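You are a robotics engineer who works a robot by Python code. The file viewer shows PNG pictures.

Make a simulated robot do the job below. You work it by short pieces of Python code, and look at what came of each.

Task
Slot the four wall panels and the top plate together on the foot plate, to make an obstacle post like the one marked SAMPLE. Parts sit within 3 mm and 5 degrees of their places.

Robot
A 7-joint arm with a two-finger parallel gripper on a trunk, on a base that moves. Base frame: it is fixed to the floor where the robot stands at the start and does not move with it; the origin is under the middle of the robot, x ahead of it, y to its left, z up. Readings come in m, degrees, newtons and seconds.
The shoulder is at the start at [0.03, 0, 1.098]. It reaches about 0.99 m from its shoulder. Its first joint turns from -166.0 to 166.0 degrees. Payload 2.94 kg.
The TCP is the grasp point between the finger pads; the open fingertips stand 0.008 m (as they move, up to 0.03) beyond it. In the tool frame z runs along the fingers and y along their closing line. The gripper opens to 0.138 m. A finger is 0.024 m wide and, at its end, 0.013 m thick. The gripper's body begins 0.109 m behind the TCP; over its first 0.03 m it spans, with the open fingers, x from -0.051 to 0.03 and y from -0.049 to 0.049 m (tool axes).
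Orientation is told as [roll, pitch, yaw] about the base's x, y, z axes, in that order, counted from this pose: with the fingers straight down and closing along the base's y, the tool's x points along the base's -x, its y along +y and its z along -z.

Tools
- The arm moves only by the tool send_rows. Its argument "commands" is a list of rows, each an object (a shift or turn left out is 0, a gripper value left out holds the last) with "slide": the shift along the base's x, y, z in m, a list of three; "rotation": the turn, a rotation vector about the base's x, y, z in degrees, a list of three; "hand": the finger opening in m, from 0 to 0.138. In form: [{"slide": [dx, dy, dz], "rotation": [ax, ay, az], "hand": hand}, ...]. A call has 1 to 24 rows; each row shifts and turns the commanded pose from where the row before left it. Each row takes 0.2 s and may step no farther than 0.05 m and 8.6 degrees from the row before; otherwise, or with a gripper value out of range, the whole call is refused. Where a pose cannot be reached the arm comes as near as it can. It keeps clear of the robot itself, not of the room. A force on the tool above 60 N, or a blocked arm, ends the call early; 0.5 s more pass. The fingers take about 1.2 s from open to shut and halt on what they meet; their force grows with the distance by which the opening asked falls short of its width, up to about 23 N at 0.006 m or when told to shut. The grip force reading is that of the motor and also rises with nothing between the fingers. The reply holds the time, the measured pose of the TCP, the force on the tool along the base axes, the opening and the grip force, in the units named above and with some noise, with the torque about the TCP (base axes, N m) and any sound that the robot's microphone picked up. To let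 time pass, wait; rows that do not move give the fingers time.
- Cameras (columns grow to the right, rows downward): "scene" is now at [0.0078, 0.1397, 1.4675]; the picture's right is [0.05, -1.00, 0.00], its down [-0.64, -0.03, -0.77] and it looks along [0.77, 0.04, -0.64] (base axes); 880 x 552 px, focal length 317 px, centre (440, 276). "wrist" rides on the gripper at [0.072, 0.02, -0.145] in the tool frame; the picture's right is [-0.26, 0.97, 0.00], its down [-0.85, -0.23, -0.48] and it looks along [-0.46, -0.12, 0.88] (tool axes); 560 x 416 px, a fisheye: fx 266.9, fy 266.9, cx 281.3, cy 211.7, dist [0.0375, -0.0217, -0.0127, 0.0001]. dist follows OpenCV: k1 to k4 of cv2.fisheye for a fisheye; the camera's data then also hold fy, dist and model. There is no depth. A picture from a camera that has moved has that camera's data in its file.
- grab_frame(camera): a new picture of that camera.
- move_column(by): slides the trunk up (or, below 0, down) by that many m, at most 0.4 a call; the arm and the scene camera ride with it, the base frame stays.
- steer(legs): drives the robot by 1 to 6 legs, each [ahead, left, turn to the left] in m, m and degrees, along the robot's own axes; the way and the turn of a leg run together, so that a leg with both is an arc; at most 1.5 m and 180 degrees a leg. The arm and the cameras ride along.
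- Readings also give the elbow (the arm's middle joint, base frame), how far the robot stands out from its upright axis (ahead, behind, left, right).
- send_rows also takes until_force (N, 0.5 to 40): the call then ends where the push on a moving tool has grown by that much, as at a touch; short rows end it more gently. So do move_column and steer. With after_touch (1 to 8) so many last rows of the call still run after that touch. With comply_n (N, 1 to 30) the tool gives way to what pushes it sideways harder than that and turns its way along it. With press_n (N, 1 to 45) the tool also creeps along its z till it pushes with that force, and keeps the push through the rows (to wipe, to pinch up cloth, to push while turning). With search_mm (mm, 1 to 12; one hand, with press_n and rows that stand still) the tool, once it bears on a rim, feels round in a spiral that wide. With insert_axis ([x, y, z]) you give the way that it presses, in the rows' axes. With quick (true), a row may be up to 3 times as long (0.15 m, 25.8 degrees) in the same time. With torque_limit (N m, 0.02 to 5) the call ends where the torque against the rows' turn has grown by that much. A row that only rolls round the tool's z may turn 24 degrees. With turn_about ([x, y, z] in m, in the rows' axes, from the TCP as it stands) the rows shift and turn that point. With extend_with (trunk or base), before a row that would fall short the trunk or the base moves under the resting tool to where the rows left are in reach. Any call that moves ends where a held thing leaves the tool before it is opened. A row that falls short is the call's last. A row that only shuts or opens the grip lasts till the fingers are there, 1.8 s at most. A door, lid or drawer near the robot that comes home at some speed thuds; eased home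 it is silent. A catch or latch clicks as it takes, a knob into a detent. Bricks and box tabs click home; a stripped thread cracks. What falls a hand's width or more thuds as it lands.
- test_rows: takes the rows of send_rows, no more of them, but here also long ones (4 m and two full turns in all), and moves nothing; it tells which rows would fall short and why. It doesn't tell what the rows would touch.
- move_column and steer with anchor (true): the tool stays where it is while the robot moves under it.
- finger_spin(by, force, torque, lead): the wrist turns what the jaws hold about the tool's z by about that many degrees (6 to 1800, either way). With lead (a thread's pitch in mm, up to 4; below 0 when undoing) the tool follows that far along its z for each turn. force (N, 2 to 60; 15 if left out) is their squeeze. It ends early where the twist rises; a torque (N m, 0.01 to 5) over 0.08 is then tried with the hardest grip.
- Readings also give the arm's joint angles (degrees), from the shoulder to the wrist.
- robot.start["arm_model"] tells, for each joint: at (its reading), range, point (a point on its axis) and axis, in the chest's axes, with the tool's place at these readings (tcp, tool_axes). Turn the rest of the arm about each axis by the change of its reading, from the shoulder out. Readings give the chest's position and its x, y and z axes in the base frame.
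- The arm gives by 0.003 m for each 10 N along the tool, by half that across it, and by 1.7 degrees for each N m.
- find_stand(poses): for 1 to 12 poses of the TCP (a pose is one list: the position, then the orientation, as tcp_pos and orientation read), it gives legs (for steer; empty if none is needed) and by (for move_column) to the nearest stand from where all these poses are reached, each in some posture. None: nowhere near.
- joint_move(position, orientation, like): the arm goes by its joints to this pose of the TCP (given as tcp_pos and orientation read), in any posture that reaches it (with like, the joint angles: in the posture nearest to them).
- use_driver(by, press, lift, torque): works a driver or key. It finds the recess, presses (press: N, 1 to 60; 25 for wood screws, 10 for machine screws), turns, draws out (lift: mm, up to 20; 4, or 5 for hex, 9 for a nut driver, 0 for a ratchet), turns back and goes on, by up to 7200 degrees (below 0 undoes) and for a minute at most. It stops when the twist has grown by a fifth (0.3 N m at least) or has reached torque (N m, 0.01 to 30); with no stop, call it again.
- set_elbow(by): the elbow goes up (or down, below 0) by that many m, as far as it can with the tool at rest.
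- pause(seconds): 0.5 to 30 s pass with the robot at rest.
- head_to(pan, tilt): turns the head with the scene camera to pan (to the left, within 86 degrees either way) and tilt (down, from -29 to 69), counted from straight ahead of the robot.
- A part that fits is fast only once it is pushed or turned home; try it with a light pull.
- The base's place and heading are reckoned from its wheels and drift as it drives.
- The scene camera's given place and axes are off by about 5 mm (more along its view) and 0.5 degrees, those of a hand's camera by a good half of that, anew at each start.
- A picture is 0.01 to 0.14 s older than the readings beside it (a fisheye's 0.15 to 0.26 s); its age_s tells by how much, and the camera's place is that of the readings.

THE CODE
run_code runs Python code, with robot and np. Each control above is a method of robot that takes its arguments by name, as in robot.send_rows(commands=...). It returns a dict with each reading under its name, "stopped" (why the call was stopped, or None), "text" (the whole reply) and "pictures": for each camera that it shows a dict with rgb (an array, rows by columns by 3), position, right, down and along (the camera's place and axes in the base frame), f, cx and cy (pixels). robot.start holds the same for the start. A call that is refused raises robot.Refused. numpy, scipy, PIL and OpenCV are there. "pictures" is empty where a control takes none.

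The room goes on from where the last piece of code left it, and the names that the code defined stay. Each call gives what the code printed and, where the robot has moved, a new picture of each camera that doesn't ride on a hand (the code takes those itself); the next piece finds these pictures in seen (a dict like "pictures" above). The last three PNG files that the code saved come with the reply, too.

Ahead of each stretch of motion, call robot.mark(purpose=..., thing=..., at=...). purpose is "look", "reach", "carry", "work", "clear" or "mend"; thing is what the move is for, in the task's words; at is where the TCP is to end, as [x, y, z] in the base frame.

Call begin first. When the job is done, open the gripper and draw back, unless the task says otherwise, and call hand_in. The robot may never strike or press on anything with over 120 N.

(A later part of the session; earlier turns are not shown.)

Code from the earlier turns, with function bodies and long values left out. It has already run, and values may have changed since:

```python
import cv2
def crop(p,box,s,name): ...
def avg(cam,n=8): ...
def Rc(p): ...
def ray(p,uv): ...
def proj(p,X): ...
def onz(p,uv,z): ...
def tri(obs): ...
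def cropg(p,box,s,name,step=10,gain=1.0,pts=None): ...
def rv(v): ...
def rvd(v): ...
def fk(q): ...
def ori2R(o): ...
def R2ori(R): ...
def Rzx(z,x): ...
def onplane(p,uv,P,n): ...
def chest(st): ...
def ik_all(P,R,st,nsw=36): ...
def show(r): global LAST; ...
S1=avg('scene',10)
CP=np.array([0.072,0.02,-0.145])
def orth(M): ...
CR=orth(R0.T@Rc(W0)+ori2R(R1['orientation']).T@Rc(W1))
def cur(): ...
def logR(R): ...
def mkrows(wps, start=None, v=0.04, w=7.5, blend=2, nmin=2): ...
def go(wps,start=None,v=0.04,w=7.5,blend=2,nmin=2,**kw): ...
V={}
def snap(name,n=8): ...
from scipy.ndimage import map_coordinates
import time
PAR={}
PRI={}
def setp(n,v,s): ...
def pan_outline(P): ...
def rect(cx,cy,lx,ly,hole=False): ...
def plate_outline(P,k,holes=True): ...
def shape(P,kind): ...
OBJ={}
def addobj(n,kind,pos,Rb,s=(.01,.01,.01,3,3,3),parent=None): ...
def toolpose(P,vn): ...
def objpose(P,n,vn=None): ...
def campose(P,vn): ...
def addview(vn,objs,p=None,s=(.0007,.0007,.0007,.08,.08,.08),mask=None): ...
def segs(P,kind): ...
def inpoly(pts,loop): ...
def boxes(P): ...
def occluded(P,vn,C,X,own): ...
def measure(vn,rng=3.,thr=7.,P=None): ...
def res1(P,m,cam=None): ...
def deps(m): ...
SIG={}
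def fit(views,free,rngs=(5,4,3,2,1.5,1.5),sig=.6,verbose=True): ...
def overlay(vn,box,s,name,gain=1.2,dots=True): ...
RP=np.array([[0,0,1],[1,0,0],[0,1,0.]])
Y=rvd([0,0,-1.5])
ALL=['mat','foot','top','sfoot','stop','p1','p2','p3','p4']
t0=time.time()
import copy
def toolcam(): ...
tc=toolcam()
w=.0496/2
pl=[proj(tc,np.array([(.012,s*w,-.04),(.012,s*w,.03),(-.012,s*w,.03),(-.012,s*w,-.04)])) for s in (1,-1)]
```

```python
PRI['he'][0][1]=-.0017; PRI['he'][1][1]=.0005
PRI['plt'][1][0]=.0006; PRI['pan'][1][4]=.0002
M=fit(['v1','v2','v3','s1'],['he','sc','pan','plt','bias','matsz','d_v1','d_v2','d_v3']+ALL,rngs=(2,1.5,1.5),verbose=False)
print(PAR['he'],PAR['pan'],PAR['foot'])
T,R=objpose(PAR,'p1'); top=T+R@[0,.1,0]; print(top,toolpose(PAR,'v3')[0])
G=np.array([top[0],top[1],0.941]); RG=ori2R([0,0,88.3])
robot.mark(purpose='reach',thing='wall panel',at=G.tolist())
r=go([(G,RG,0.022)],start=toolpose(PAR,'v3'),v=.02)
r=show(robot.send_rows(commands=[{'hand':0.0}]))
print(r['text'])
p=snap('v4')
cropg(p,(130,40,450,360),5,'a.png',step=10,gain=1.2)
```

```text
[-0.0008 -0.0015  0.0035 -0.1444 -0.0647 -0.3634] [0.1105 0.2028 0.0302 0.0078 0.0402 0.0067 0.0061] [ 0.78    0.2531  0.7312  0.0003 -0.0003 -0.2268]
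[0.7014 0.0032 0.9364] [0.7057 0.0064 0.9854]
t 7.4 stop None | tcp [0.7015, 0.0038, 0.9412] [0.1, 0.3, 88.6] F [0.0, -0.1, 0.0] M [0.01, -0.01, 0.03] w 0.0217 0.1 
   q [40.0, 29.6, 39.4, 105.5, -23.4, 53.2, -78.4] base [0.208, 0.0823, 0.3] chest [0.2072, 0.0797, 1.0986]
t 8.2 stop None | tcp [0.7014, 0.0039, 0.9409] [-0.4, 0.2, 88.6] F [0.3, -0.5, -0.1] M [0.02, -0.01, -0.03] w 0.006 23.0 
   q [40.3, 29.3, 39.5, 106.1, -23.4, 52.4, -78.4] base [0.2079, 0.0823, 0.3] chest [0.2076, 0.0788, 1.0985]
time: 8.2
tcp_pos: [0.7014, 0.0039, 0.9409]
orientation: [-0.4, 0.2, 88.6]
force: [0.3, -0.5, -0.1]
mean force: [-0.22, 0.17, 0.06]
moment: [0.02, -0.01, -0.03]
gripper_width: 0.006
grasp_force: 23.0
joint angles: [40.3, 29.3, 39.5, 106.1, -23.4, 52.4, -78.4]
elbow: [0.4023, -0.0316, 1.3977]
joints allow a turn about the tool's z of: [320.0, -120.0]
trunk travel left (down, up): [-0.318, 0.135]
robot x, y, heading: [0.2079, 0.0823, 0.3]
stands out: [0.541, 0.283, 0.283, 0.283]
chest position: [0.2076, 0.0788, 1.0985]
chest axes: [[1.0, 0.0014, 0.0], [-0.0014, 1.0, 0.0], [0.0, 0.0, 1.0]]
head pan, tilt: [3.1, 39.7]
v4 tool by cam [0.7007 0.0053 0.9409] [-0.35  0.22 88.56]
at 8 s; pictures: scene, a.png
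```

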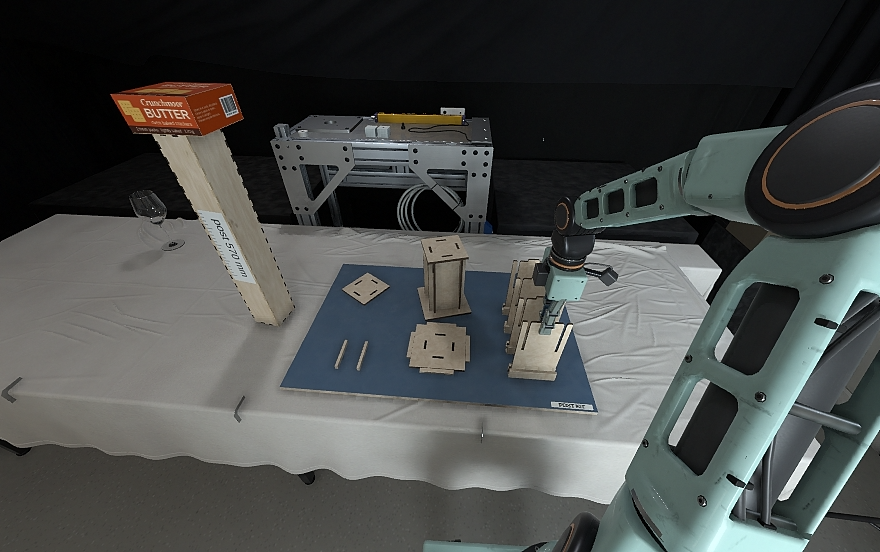

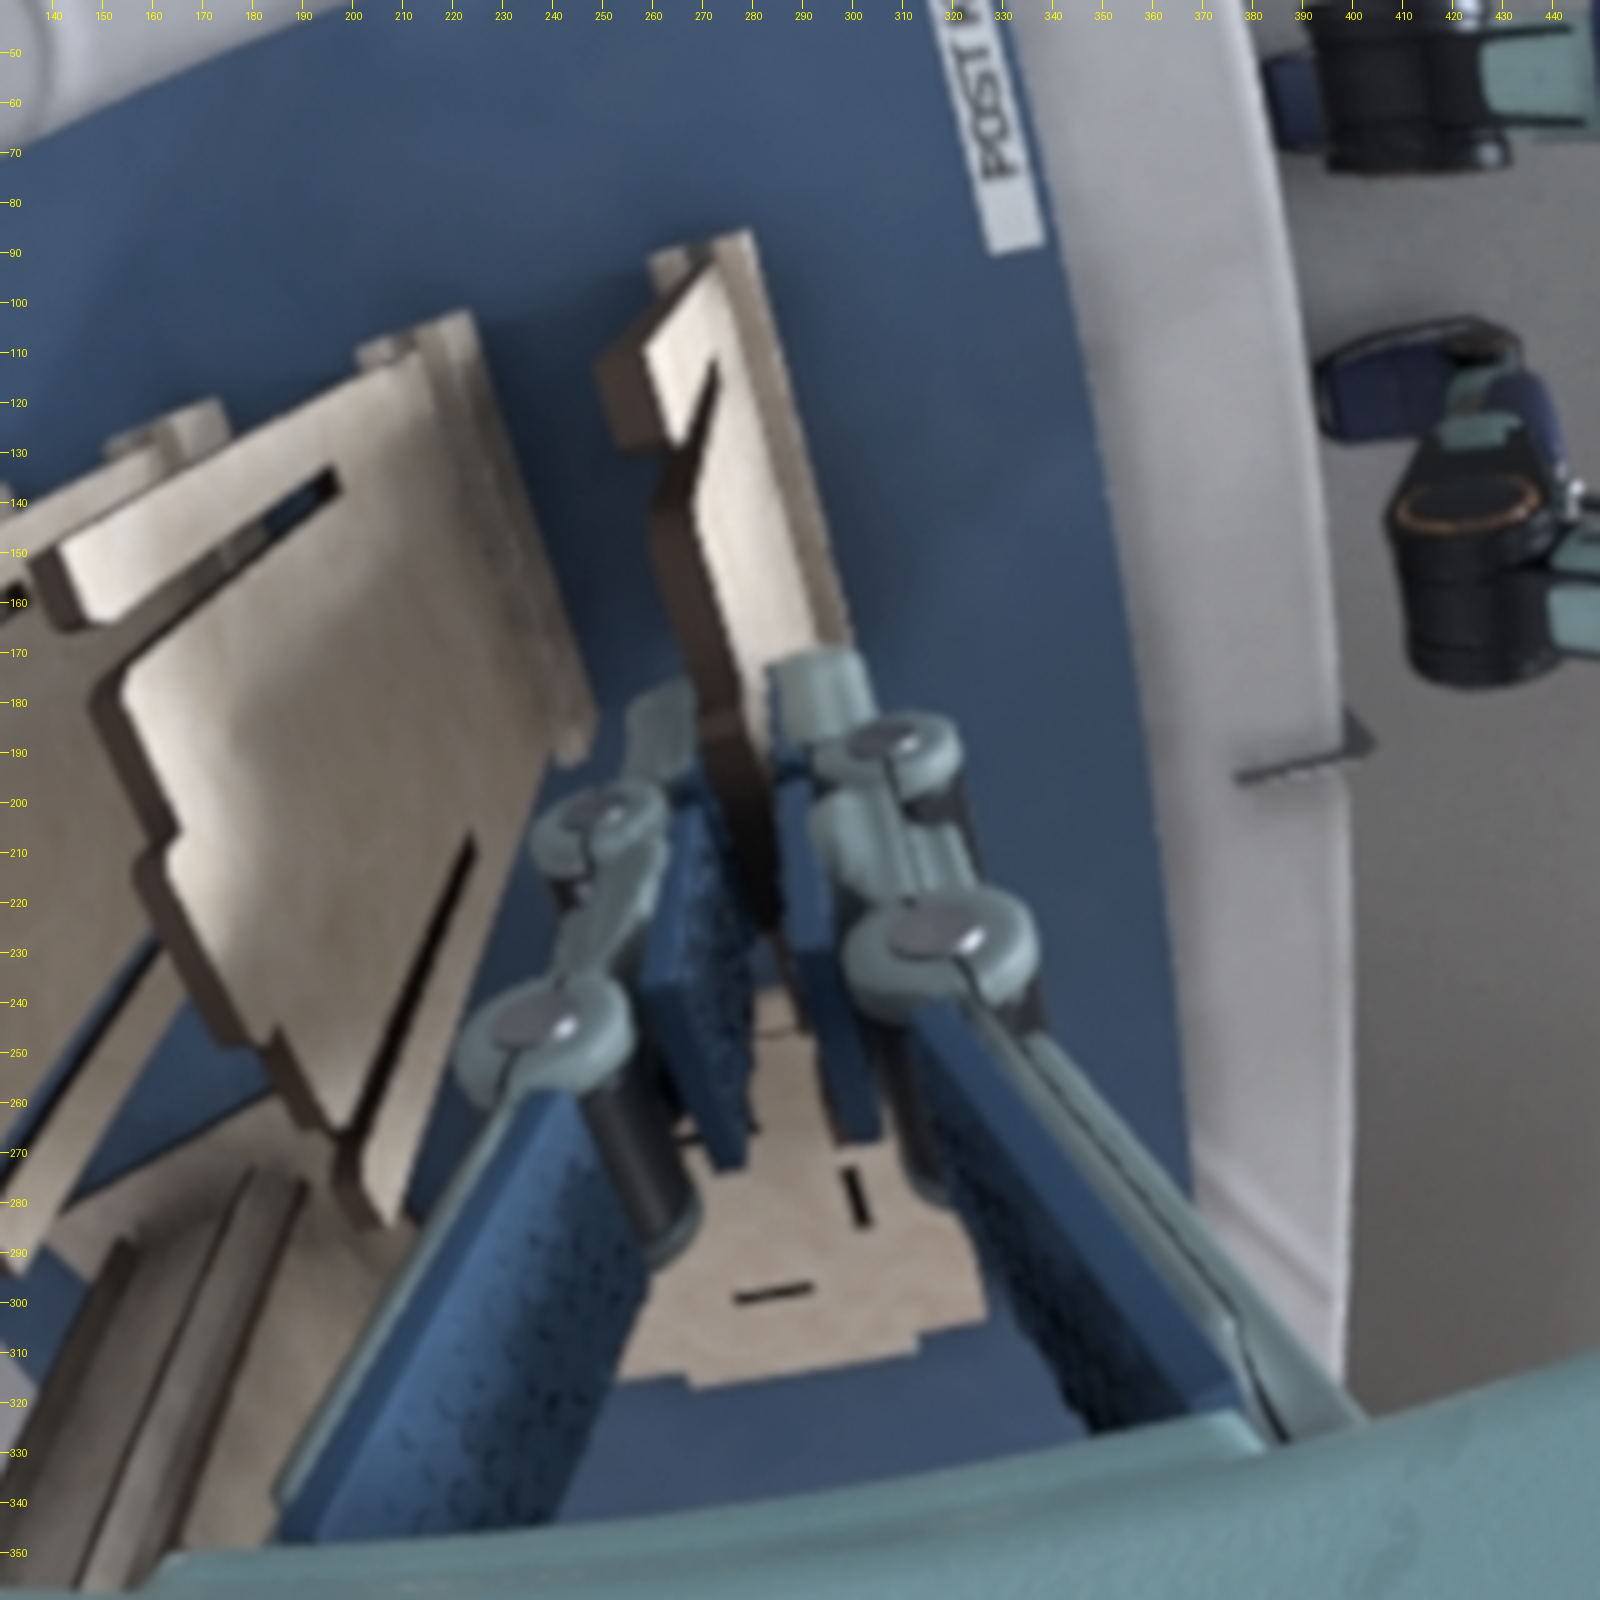

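```python
STAT=['mat','foot','top','sfoot','stop']
addview('v4',STAT+['p2','p3','p4','h1'])
Tt,Rt=toolpose(PAR,'v4'); T,R=objpose(PAR,'p1')
addobj('h1','pan',Rt.T@(T-Tt),Rt.T@R,(.002,.002,.002,1,1,1),parent='tool')
def slot(k):
    T,R=objpose(PAR,'foot'); a=PAR['pan'][4]
    return T+R@np.array({'near':[-a,0],'far':[a,0],'left':[0,a],'right':[0,-a]}[k]+[.003])
sn=slot('near'); print(sn)
robot.mark(purpose='carry',thing='wall panel',at=[sn[0],sn[1],0.94])
r=go([([0.7014,0.0035,0.995],RG,None),([sn[0]-.004,sn[1]-.03,0.99],RG,None),([sn[0],sn[1],0.957],RG,None)],v=.022)
p=snap('v5'); addview('v5',STAT+['p2','p3','p4','h1'])
M=fit(['v4','v5'],['h1','d_v4','d_v5'],rngs=(4,3,2),verbose=False)
VS=['v1','v2','v3','v4','v5','s1']; GL=['he','sc','pan','plt','bias','matsz']
M=fit(VS,GL+['d_'+v for v in VS]+ALL+['h1'],rngs=(3,2,1.5,1.5))
overlay('v5',(150,50,350,230),8,'a.png')
cropg(p,(150,50,350,230),8,'b.png',gain=1.2)
```

```text
[0.7398 0.2543 0.7342]
t 11.9 stop None | tcp [0.7408, 0.253, 0.9574] [0.2, -0.3, 88.6] F [0.1, 0.2, -0.7] M [-0.01, -0.02, 0.01] w 0.006 22.1 
   q [9.1, 37.7, 40.4, 90.5, -26.5, 61.8, -50.4] base [0.2079, 0.0823, 0.3] chest [0.2075, 0.0788, 1.0982]
v5 tool by cam [0.7416 0.2526 0.9564] [ 0.24 -0.14 88.48]
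he [-0.0013 -0.0016  0.0042 -0.1954 -0.0121 -0.2754] +- [0.0007 0.0004 0.0015 0.0595 0.0538 0.1439]
sc [-0.0022 -0.0022 -0.0087 -0.3373  0.2973 -0.0621] +- [0.0016 0.0017 0.0017 0.0808 0.1275 0.1008]
pan [0.1104 0.2022 0.0303 0.0077 0.0401 0.0067 0.006 ] +- [0.0003 0.0017 0.0003 0.0001 0.0001 0.0001 0.0001]
plt [0.1507 0.1171 0.031  0.0069] +- [0.0003 0.0004 0.0007 0.0002]
bias [0.2729 0.0498] +- [0.0425 0.039 ]
matsz [0.5229 0.804 ] +- [0.0013 0.0017]
d_v1 [-0.      0.0008 -0.0008 -0.045   0.0445  0.0663] +- [0.0006 0.0006 0.0005 0.0649 0.0672 0.0506]
d_v2 [ 0.0006  0.0002  0.0004  0.0386 -0.0769  0.0432] +- [0.0004 0.0004 0.0004 0.0517 0.0537 0.0461]
d_v3 [-0.0003 -0.0017  0.0005 -0.0155  0.0948 -0.1405] +- [0.0004 0.0004 0.0004 0.0487 0.0487 0.044 ]
d_v4 [ 0.0006  0.0007  0.0001  0.0089 -0.0503  0.0215] +- [0.0004 0.0004 0.0004 0.049  0.0474 0.0451]
d_v5 [-0.0001  0.0005 -0.0004 -0.0199  0.0459  0.0199] +- [0.0006 0.0005 0.0004 0.0575 0.055  0.0536]
d_s1 [-0.      0.      0.     -0.0003  0.0004 -0.0002] +- [0.0002 0.0002 0.0002 0.02   0.02   0.02  ]
mat [ 0.8804  0.2482  0.7265  0.0006  0.0003 -0.2856] +- [0.0011 0.0012 0.0015 0.0099 0.01   0.1413]
foot [ 0.7797  0.2512  0.7319  0.0002 -0.0002 -0.3039] +- [0.0009 0.001  0.0015 0.01   0.01   0.1861]
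top [ 1.0151  0.5199  0.7317  0.      0.     -0.1389] +- [0.002  0.0019 0.0018 0.01   0.01   0.5908]
sfoot [ 0.97    0.2481  0.7321 -0.     -0.0013  0.0671] +- [0.001  0.0013 0.0015 0.01   0.01   0.2024]
stop [-0.      0.      0.2095 -0.     -0.0009 -0.014 ] +- [0.0003 0.0002 0.0006 0.01   0.01   0.0942]
p1 [ 0.7014  0.0025  0.8366 -0.0767 -0.0867 -0.22  ] +- [0.0005 0.0007 0.0015 0.1511 0.1156 0.1659]
p2 [ 0.7766  0.0002  0.8365 -0.0456 -0.0555 -0.2534] +- [0.0006 0.0008 0.0014 0.1065 0.2046 0.1787]
p3 [ 0.8521 -0.002   0.8363 -0.0965 -0.0884 -0.4257] +- [0.0007 0.001  0.0014 0.0885 0.1775 0.2062]
p4 [ 0.9271 -0.0044  0.8366 -0.1568 -0.2016 -0.3909] +- [0.0009 0.0011 0.0015 0.108  0.3476 0.3179]
h1 [ 0.0019 -0.      0.1044  0.2503 -0.1451 -0.2067] +- [0.0007 0.0005 0.0016 0.1106 0.2193 0.2931]
v1 [('mat', 95, 0.1), ('foot', 36, 0.12), ('top', 23, 0.1), ('sfoot', 6, 0.17), ('stop', 26, 0.08), ('p1', 3, 0.26), ('p2', 20, 0.13), ('p3', 8, 0.11), ('p4', 2, 0.36)]
v2 [('mat', 76, 0.09), ('foot', 31, 0.08), ('sfoot', 31, 0.1), ('p1', 149, 0.15), ('p2', 151, 0.12), ('p3', 67, 0.11), ('p4', 12, 0.36)]
v3 [('mat', 95, 0.07), ('foot', 48, 0.12), ('sfoot', 14, 0.07), ('p1', 95, 0.1), ('p2', 89, 0.08), ('p3', 174, 0.12), ('p4', 130, 0.07)]
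v4 [('mat', 105, 0.07), ('foot', 4, 0.24), ('sfoot', 22, 0.07), ('p2', 163, 0.1), ('p3', 197, 0.12), ('p4', 98, 0.09), ('h1', 35, 0.18)]
v5 [('mat', 60, 0.09), ('foot', 66, 0.13), ('top', 15, 0.1), ('sfoot', 49, 0.06), ('stop', 153, 0.13), ('p3', 29, 0.06), ('p4', 11, 0.06), ('h1', 59, 0.15)]
s1 [('mat', 189, 0.09), ('foot', 32, 0.12), ('top', 46, 0.04), ('sfoot', 32, 0.09), ('stop', 55, 0.18), ('p1', 76, 0.09), ('p2', 57, 0.14), ('p3', 50, 0.15), ('p4', 41, 0.18)]
at 12 s; pictures: scene, a.png, b.png
```

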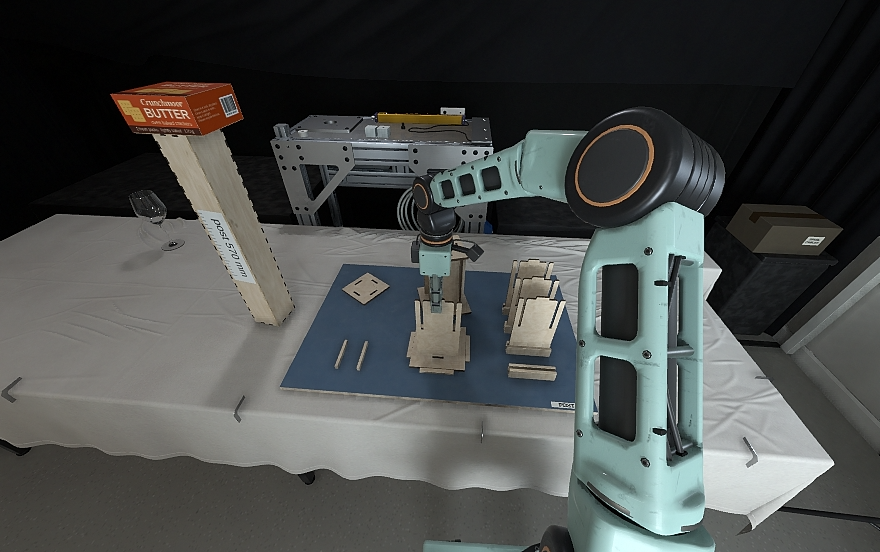

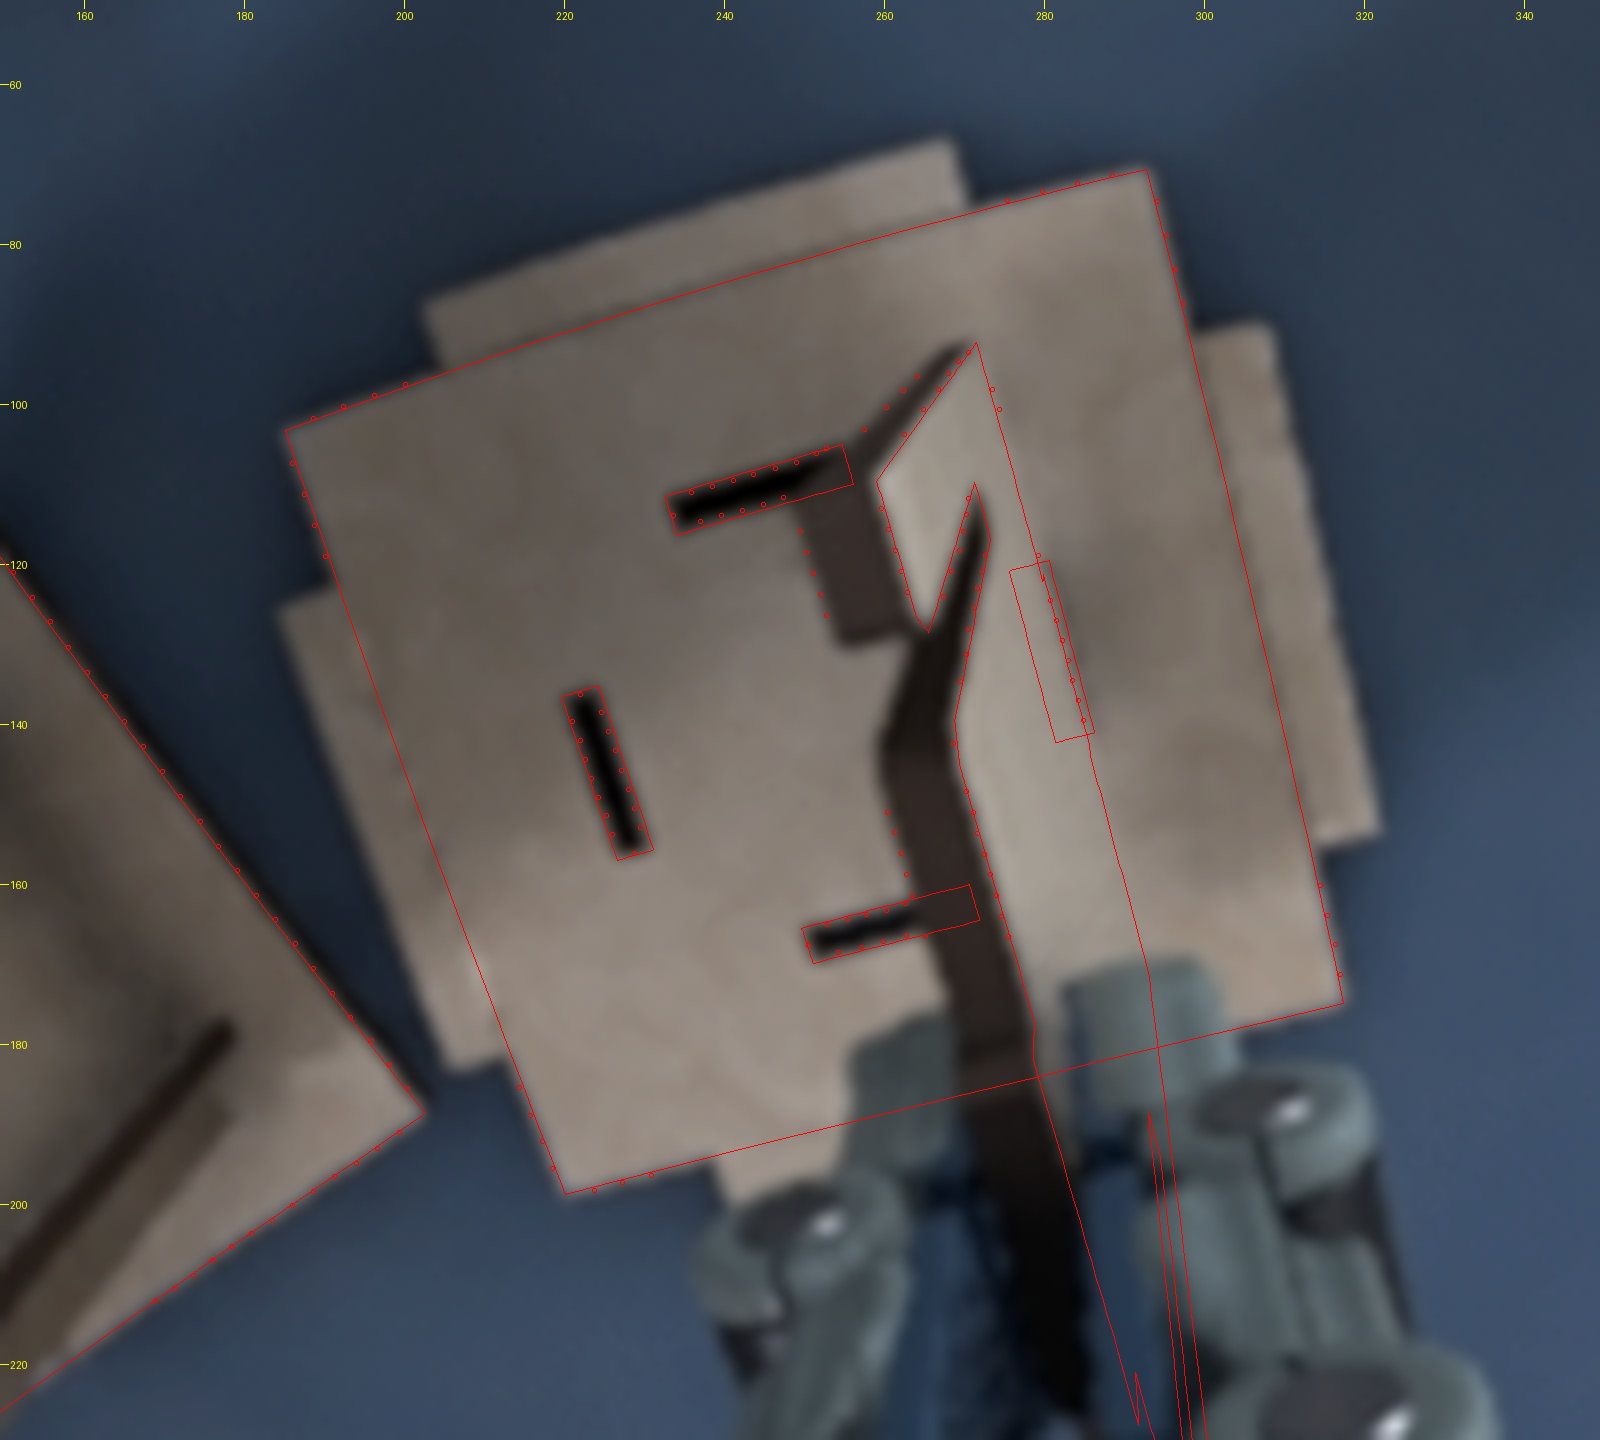

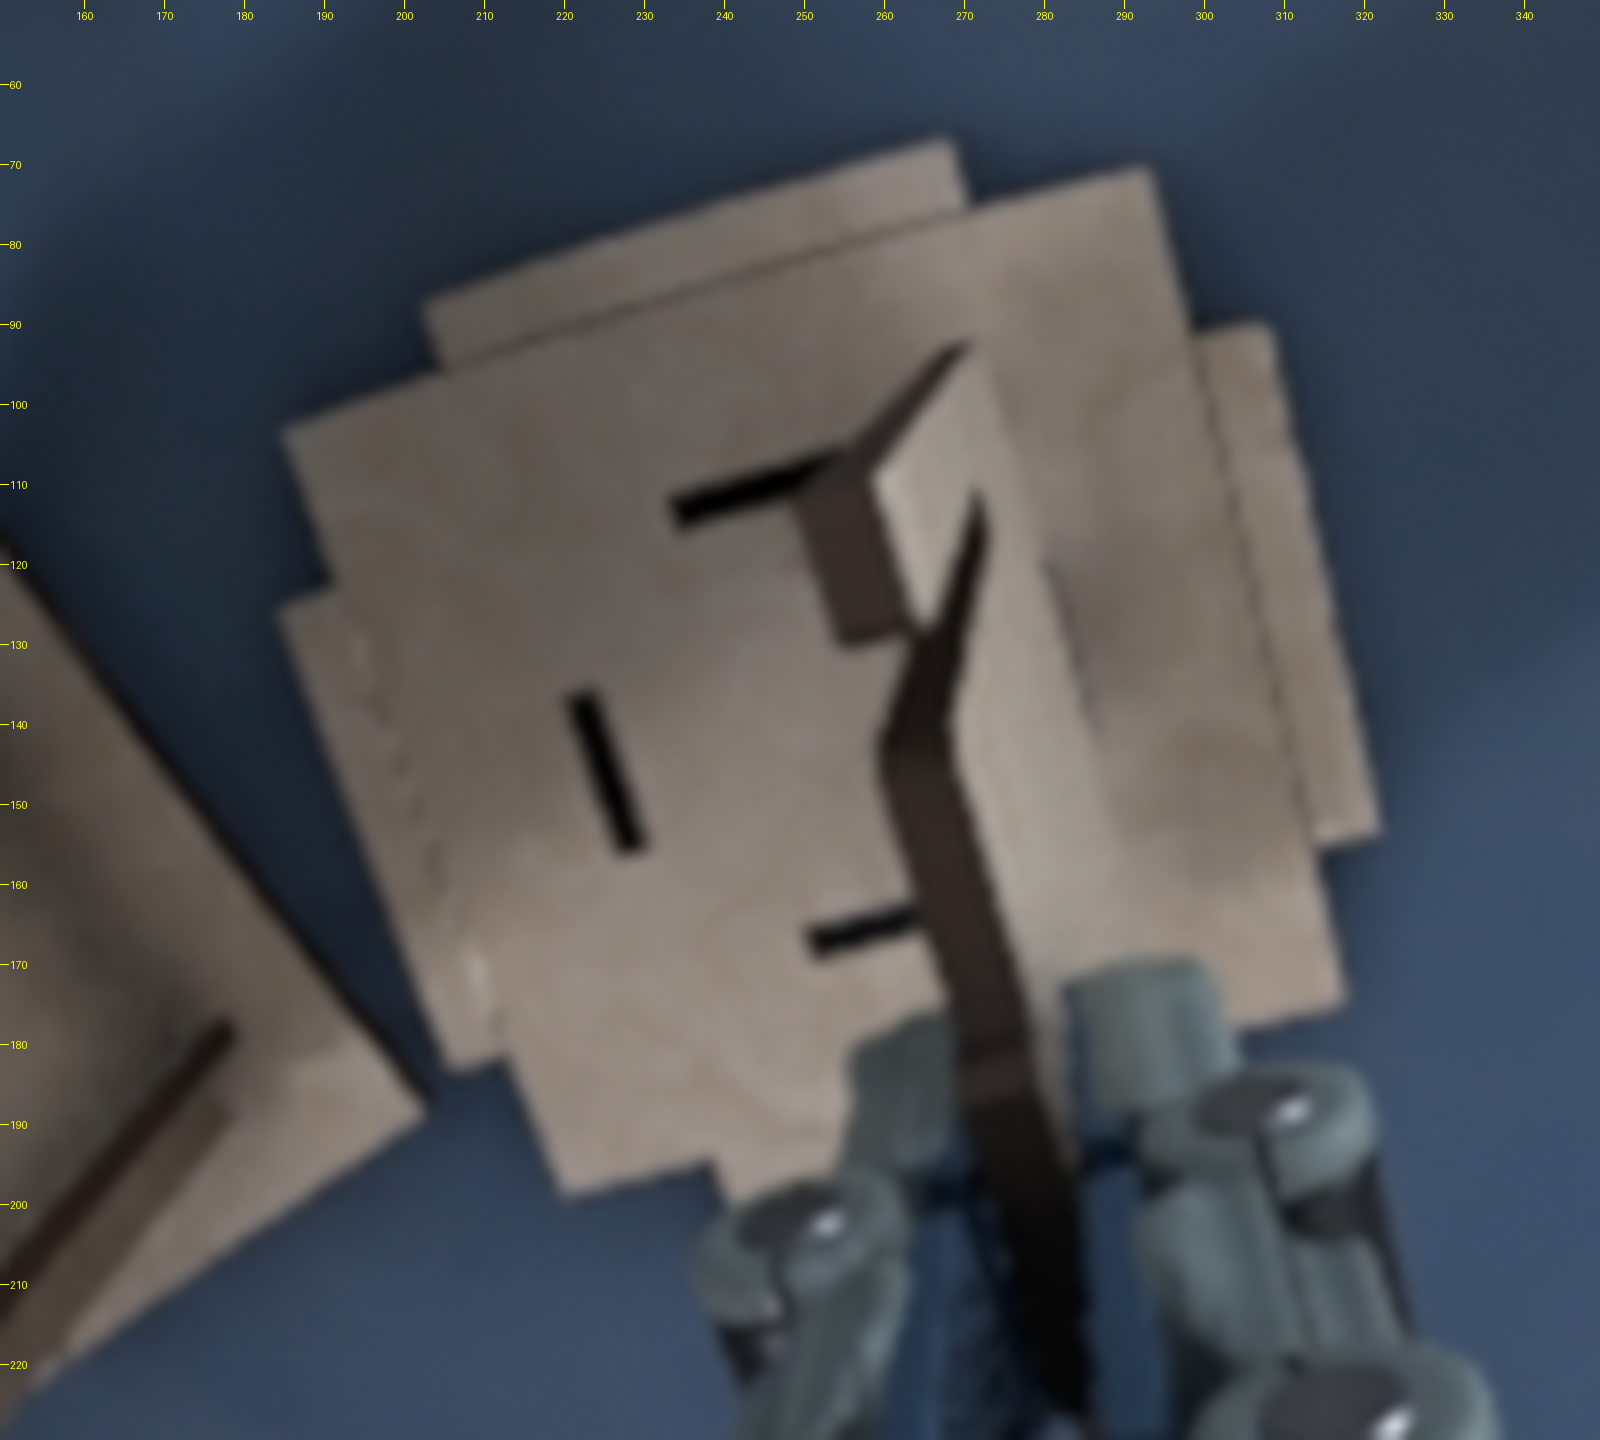

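```python
def relpose(n,vn,pts,ref='foot'):
    T,R=objpose(PAR,n,vn); Tf,Rf=objpose(PAR,ref); return np.array([Rf.T@(T+R@np.array(q)-Tf) for q in pts])
def report(n,vn):
    h=PAR['pan'][1]/2; a=relpose(n,vn,[(0,-h,0),(0,h,0),(-.055,-h,0),(.055,-h,0)]); a[:,2]-=.003
    print('solid end',a[0]*1000,'slot end',a[1]*1000,'yaw/roll deg',np.degrees((a[3]-a[2])/.11).round(2))
report('h1','v5')
S5=avg('scene',10)
def scene_check(S,vn,held,box,s,name,stat,mask=None):
    # held part as seen by the scene camera
    addview('tmp',stat,S,s=[.001]*3+[.05]*3,mask=mask)
    T,R=objpose(PAR,held,vn); addobj('tmpo',OBJ[held]['kind'],T,R,(.002,.002,.002,.3,.3,.3)); V['tmp']['objs'].append('tmpo')
    fit(['tmp'],['d_tmp'],rngs=(2,1.5),verbose=False); overlay('tmp',box,s,name,gain=1.0,dots=False)
    fit(['tmp'],['d_tmp','tmpo'],rngs=(2,1.5,1.5),verbose=False); print('scene says shift',(PAR['tmpo'][:3]-T)*1000,PAR['tmpo'][3:],SIG['tmpo'])
scene_check(S5,'v5','h1',(400,290,480,385),14,'a.png',['mat','foot','top','p2','p3','p4'])
```

```text
solid end [-39.4316   0.29    16.0539] slot end [-38.7298  -1.533  218.2443] yaw/roll deg [-0.38 57.29  0.52]
scene says shift [-1.1794  0.9046 -0.1062] [-0.0029 -0.0455  0.0085] [0.0012 0.0003 0.0014 0.2002 0.2519 0.2956]
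at 12 s; pictures: a.png
```

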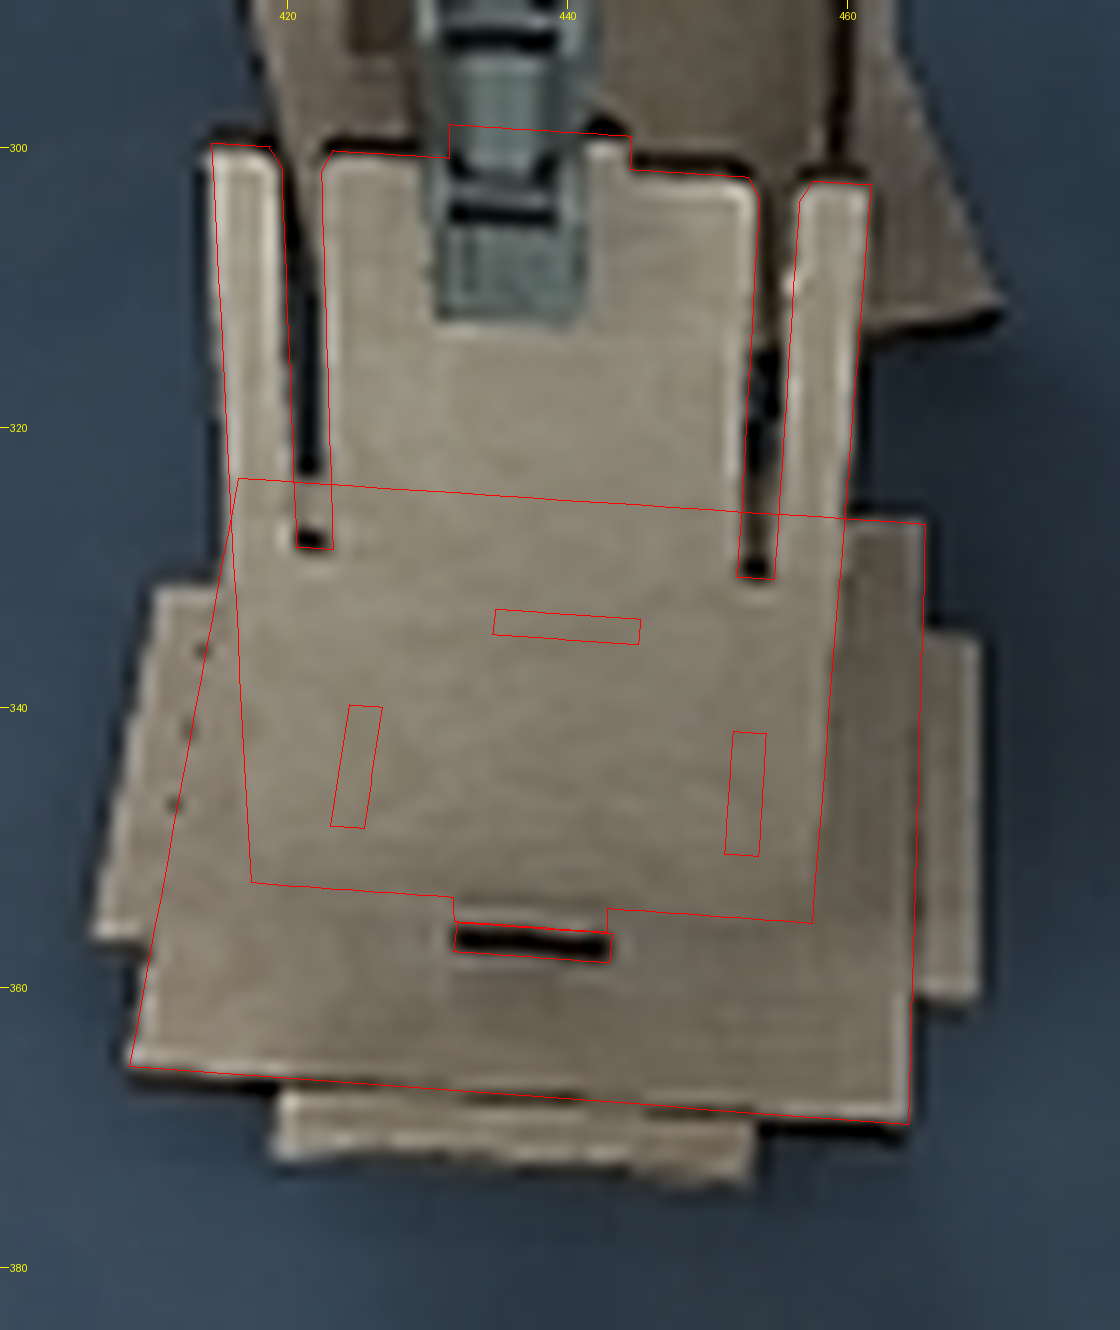

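```python
def target_tool(n,vn,Tgoal,Rgoal):
    # tool pose that puts held object n at the goal pose
    x=PAR[n]; Ro=rvd(x[3:])@OBJ[n]['Rb']; Rt=Rgoal@Ro.T; return Tgoal-Rt@x[:3],Rt
def wallpose(k,dz=0,off=(0,0)):
    Tf,Rf=objpose(PAR,'foot'); return slot(k)+Rf@[off[0],off[1],PAR['pan'][1]/2+dz],Rf@RP
Tg,Rg=target_tool('h1','v5',*wallpose('near',.010,(0,-.0005)))
print(Tg,R2ori(Rg),toolpose(PAR,'v5')[0])
r=go([(Tg,Rg,None)],start=toolpose(PAR,'v5'),v=.004)
p=snap('v6'); addview('v6',V['v5']['objs'])
fit(['v6'],['d_v6'],rngs=(3,2,1.5)); report('h1','v6')
S6=avg('scene',10)
scene_check(S6,'v6','h1',(400,290,480,385),12,'a.png',['mat','foot','top','p2','p3','p4'])
```

```text
[0.7397 0.2545 0.9504] [ 0.0701  0.3176 88.1768] [0.7411 0.2533 0.9565]
t 12.7 stop None | tcp [0.7399, 0.2545, 0.9509] [0.1, 0.3, 88.1] F [-0.1, 0.6, -1.5] M [-0.01, -0.03, -0.01] w 0.006 21.9 
   q [8.2, 38.1, 39.8, 90.7, -27.0, 61.4, -49.1] base [0.208, 0.0823, 0.3] chest [0.2076, 0.0789, 1.0982]
v6 tool by cam [0.7398 0.2548 0.9506] [ 0.27  0.33 87.93]
d_v6 [-0.0002  0.0014  0.0012  0.0322 -0.0466  0.107 ] +- [0.0002 0.0002 0.0001 0.0351 0.0357 0.0347]
v6 [('mat', 60, 0.09), ('foot', 67, 0.17), ('top', 13, 0.13), ('sfoot', 50, 0.07), ('stop', 147, 0.12), ('p3', 27, 0.05), ('p4', 11, 0.06), ('h1', 69, 0.15)]
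solid end [-40.461    1.2651  11.5679] slot end [-40.2223   1.1278 213.7676] yaw/roll deg [ 0.06 57.3   0.04]
scene says shift [-0.8844  0.9907 -0.5962] [-0.0977 -0.0633  0.0023] [0.0011 0.0003 0.0014 0.2006 0.2454 0.2906]
at 13 s; pictures: scene, a.png
```

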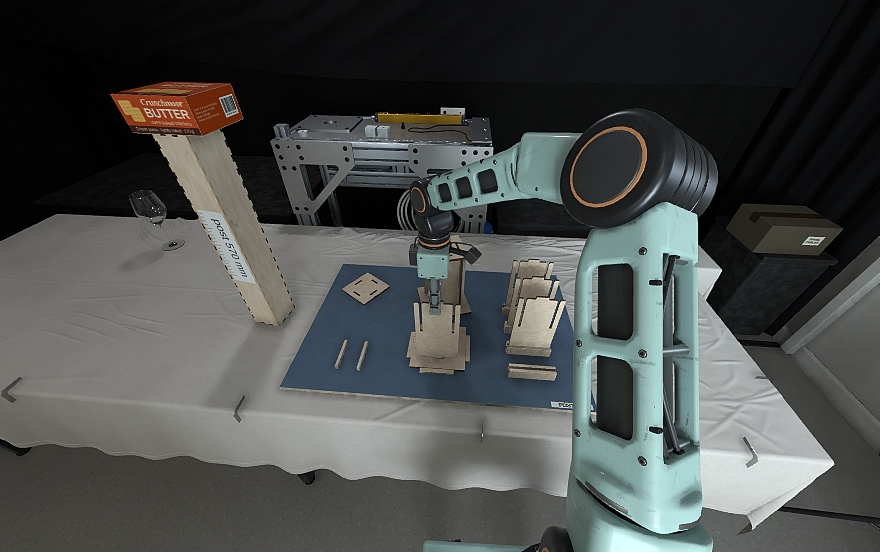

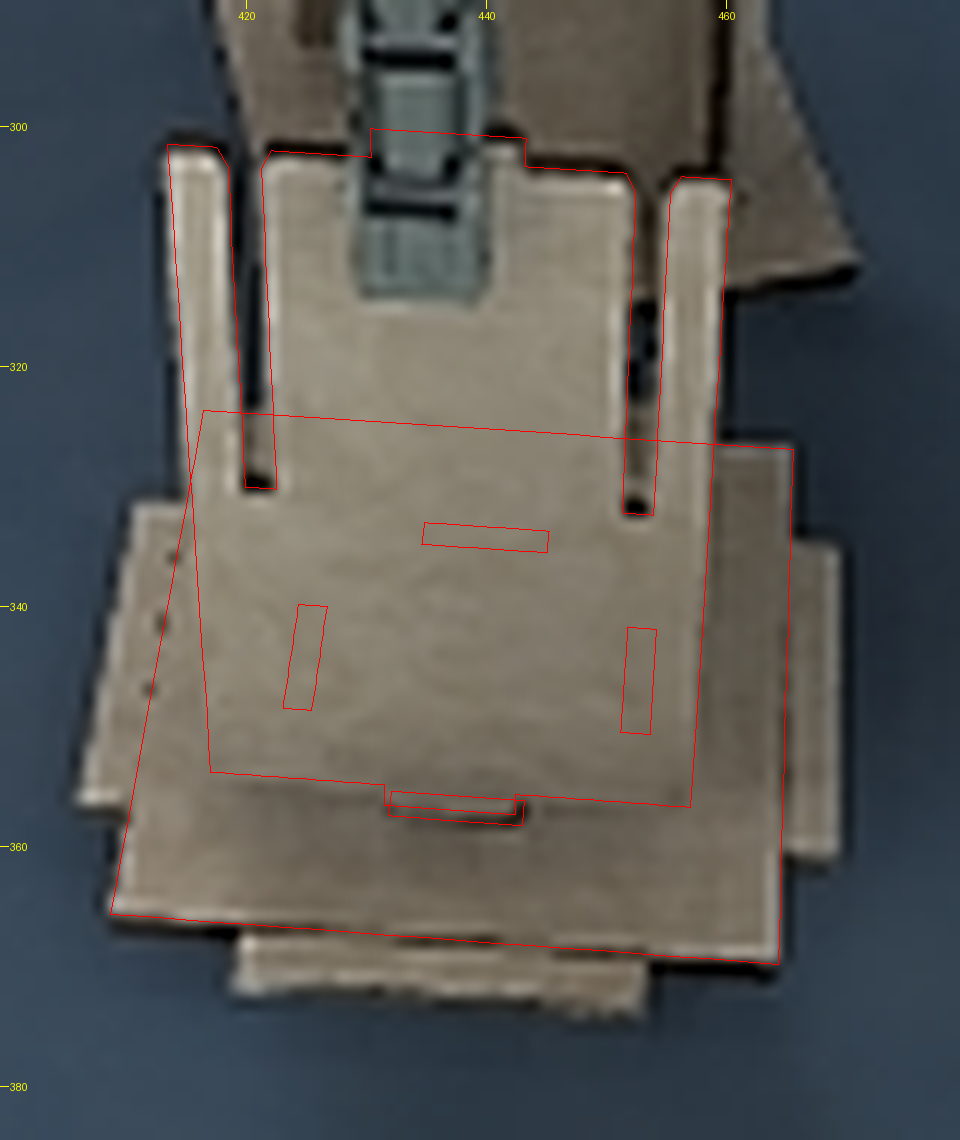

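```python
robot.mark(purpose='work',thing='wall panel',at=[0.740,0.253,0.94])
rows=[{'slide':[.0002,-.0016,-.0015]},{'slide':[0,0,-.001]}]+[{'slide':[0,0,-.002]}]*5+[{'slide':[0,0,-.001]}]
r=show(robot.send_rows(commands=rows,until_force=4)); print(r['text'])
p=snap('v7'); addview('v7',V['v5']['objs'])
fit(['v7'],['d_v7'],rngs=(3,2,1.5)); report('h1','v7')
S7=avg('scene',10)
scene_check(S7,'v7','h1',(400,290,480,385),12,'a.png',['mat','foot','top','p2','p3','p4'])
overlay('v7',(150,50,350,230),7,'b.png',dots=False)
```

```text
t 14.1 stop stopped in row 4: the force on the tool changed by as much as was asked; the commanded pose now lies on the row's line, as far along as the tool got | tcp [0.7393, 0.2538, 0.9478] [0.1, 0.3, 88.0] F [-0.9, -0.6, -0.7] M [0.01, -0.04, 0.01] w 0.006 22.1 
   q [8.3, 38.1, 39.6, 91.2, -27.1, 60.8, -49.0] base [0.2079, 0.0823, 0.3] chest [0.2076, 0.0788, 1.0982]
time: 14.1
tcp_pos: [0.7393, 0.2538, 0.9478]
orientation: [0.1, 0.3, 88.0]
force: [-0.9, -0.6, -0.7]
moment: [0.01, -0.04, 0.01]
gripper_width: 0.006
grasp_force: 22.1
joint angles: [8.3, 38.1, 39.6, 91.2, -27.1, 60.8, -49.0]
elbow: [0.4803, 0.0668, 1.3682]
joints allow a turn about the tool's z of: [280.0, -140.0]
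trunk travel left (down, up): [-0.318, 0.135]
robot x, y, heading: [0.2079, 0.0823, 0.3]
stands out: [0.583, 0.283, 0.283, 0.283]
chest position: [0.2076, 0.0788, 1.0982]
chest axes: [[1.0, 0.0014, 0.0], [-0.0014, 1.0, 0.0], [0.0, 0.0, 1.0]]
head pan, tilt: [3.1, 39.7]
stopped in row 4: the force on the tool changed by as much as was asked; the commanded pose now lies on the row's line, as far along as the tool got
v7 tool by cam [0.7383 0.254  0.9482] [ 0.22  0.23 87.93]
d_v7 [ 0.      0.0018 -0.0004  0.0382 -0.0811  0.1029] +- [0.0002 0.0002 0.0001 0.035  0.0365 0.0352]
v7 [('mat', 60, 0.07), ('foot', 63, 0.17), ('top', 13, 0.15), ('sfoot', 50, 0.05), ('stop', 147, 0.14), ('p3', 25, 0.04), ('p4', 11, 0.12), ('h1', 64, 0.16)]
solid end [-41.09     1.0195   7.2163] slot end [-41.053    0.6907 209.4159] yaw/roll deg [ 0.11 57.3   0.09]
scene says shift [-0.7032  0.2548  0.0646] [-0.0027 -0.0311  0.0182] [0.0012 0.0003 0.0014 0.2121 0.2459 0.2934]
at 14 s; pictures: scene, a.png, b.png
```

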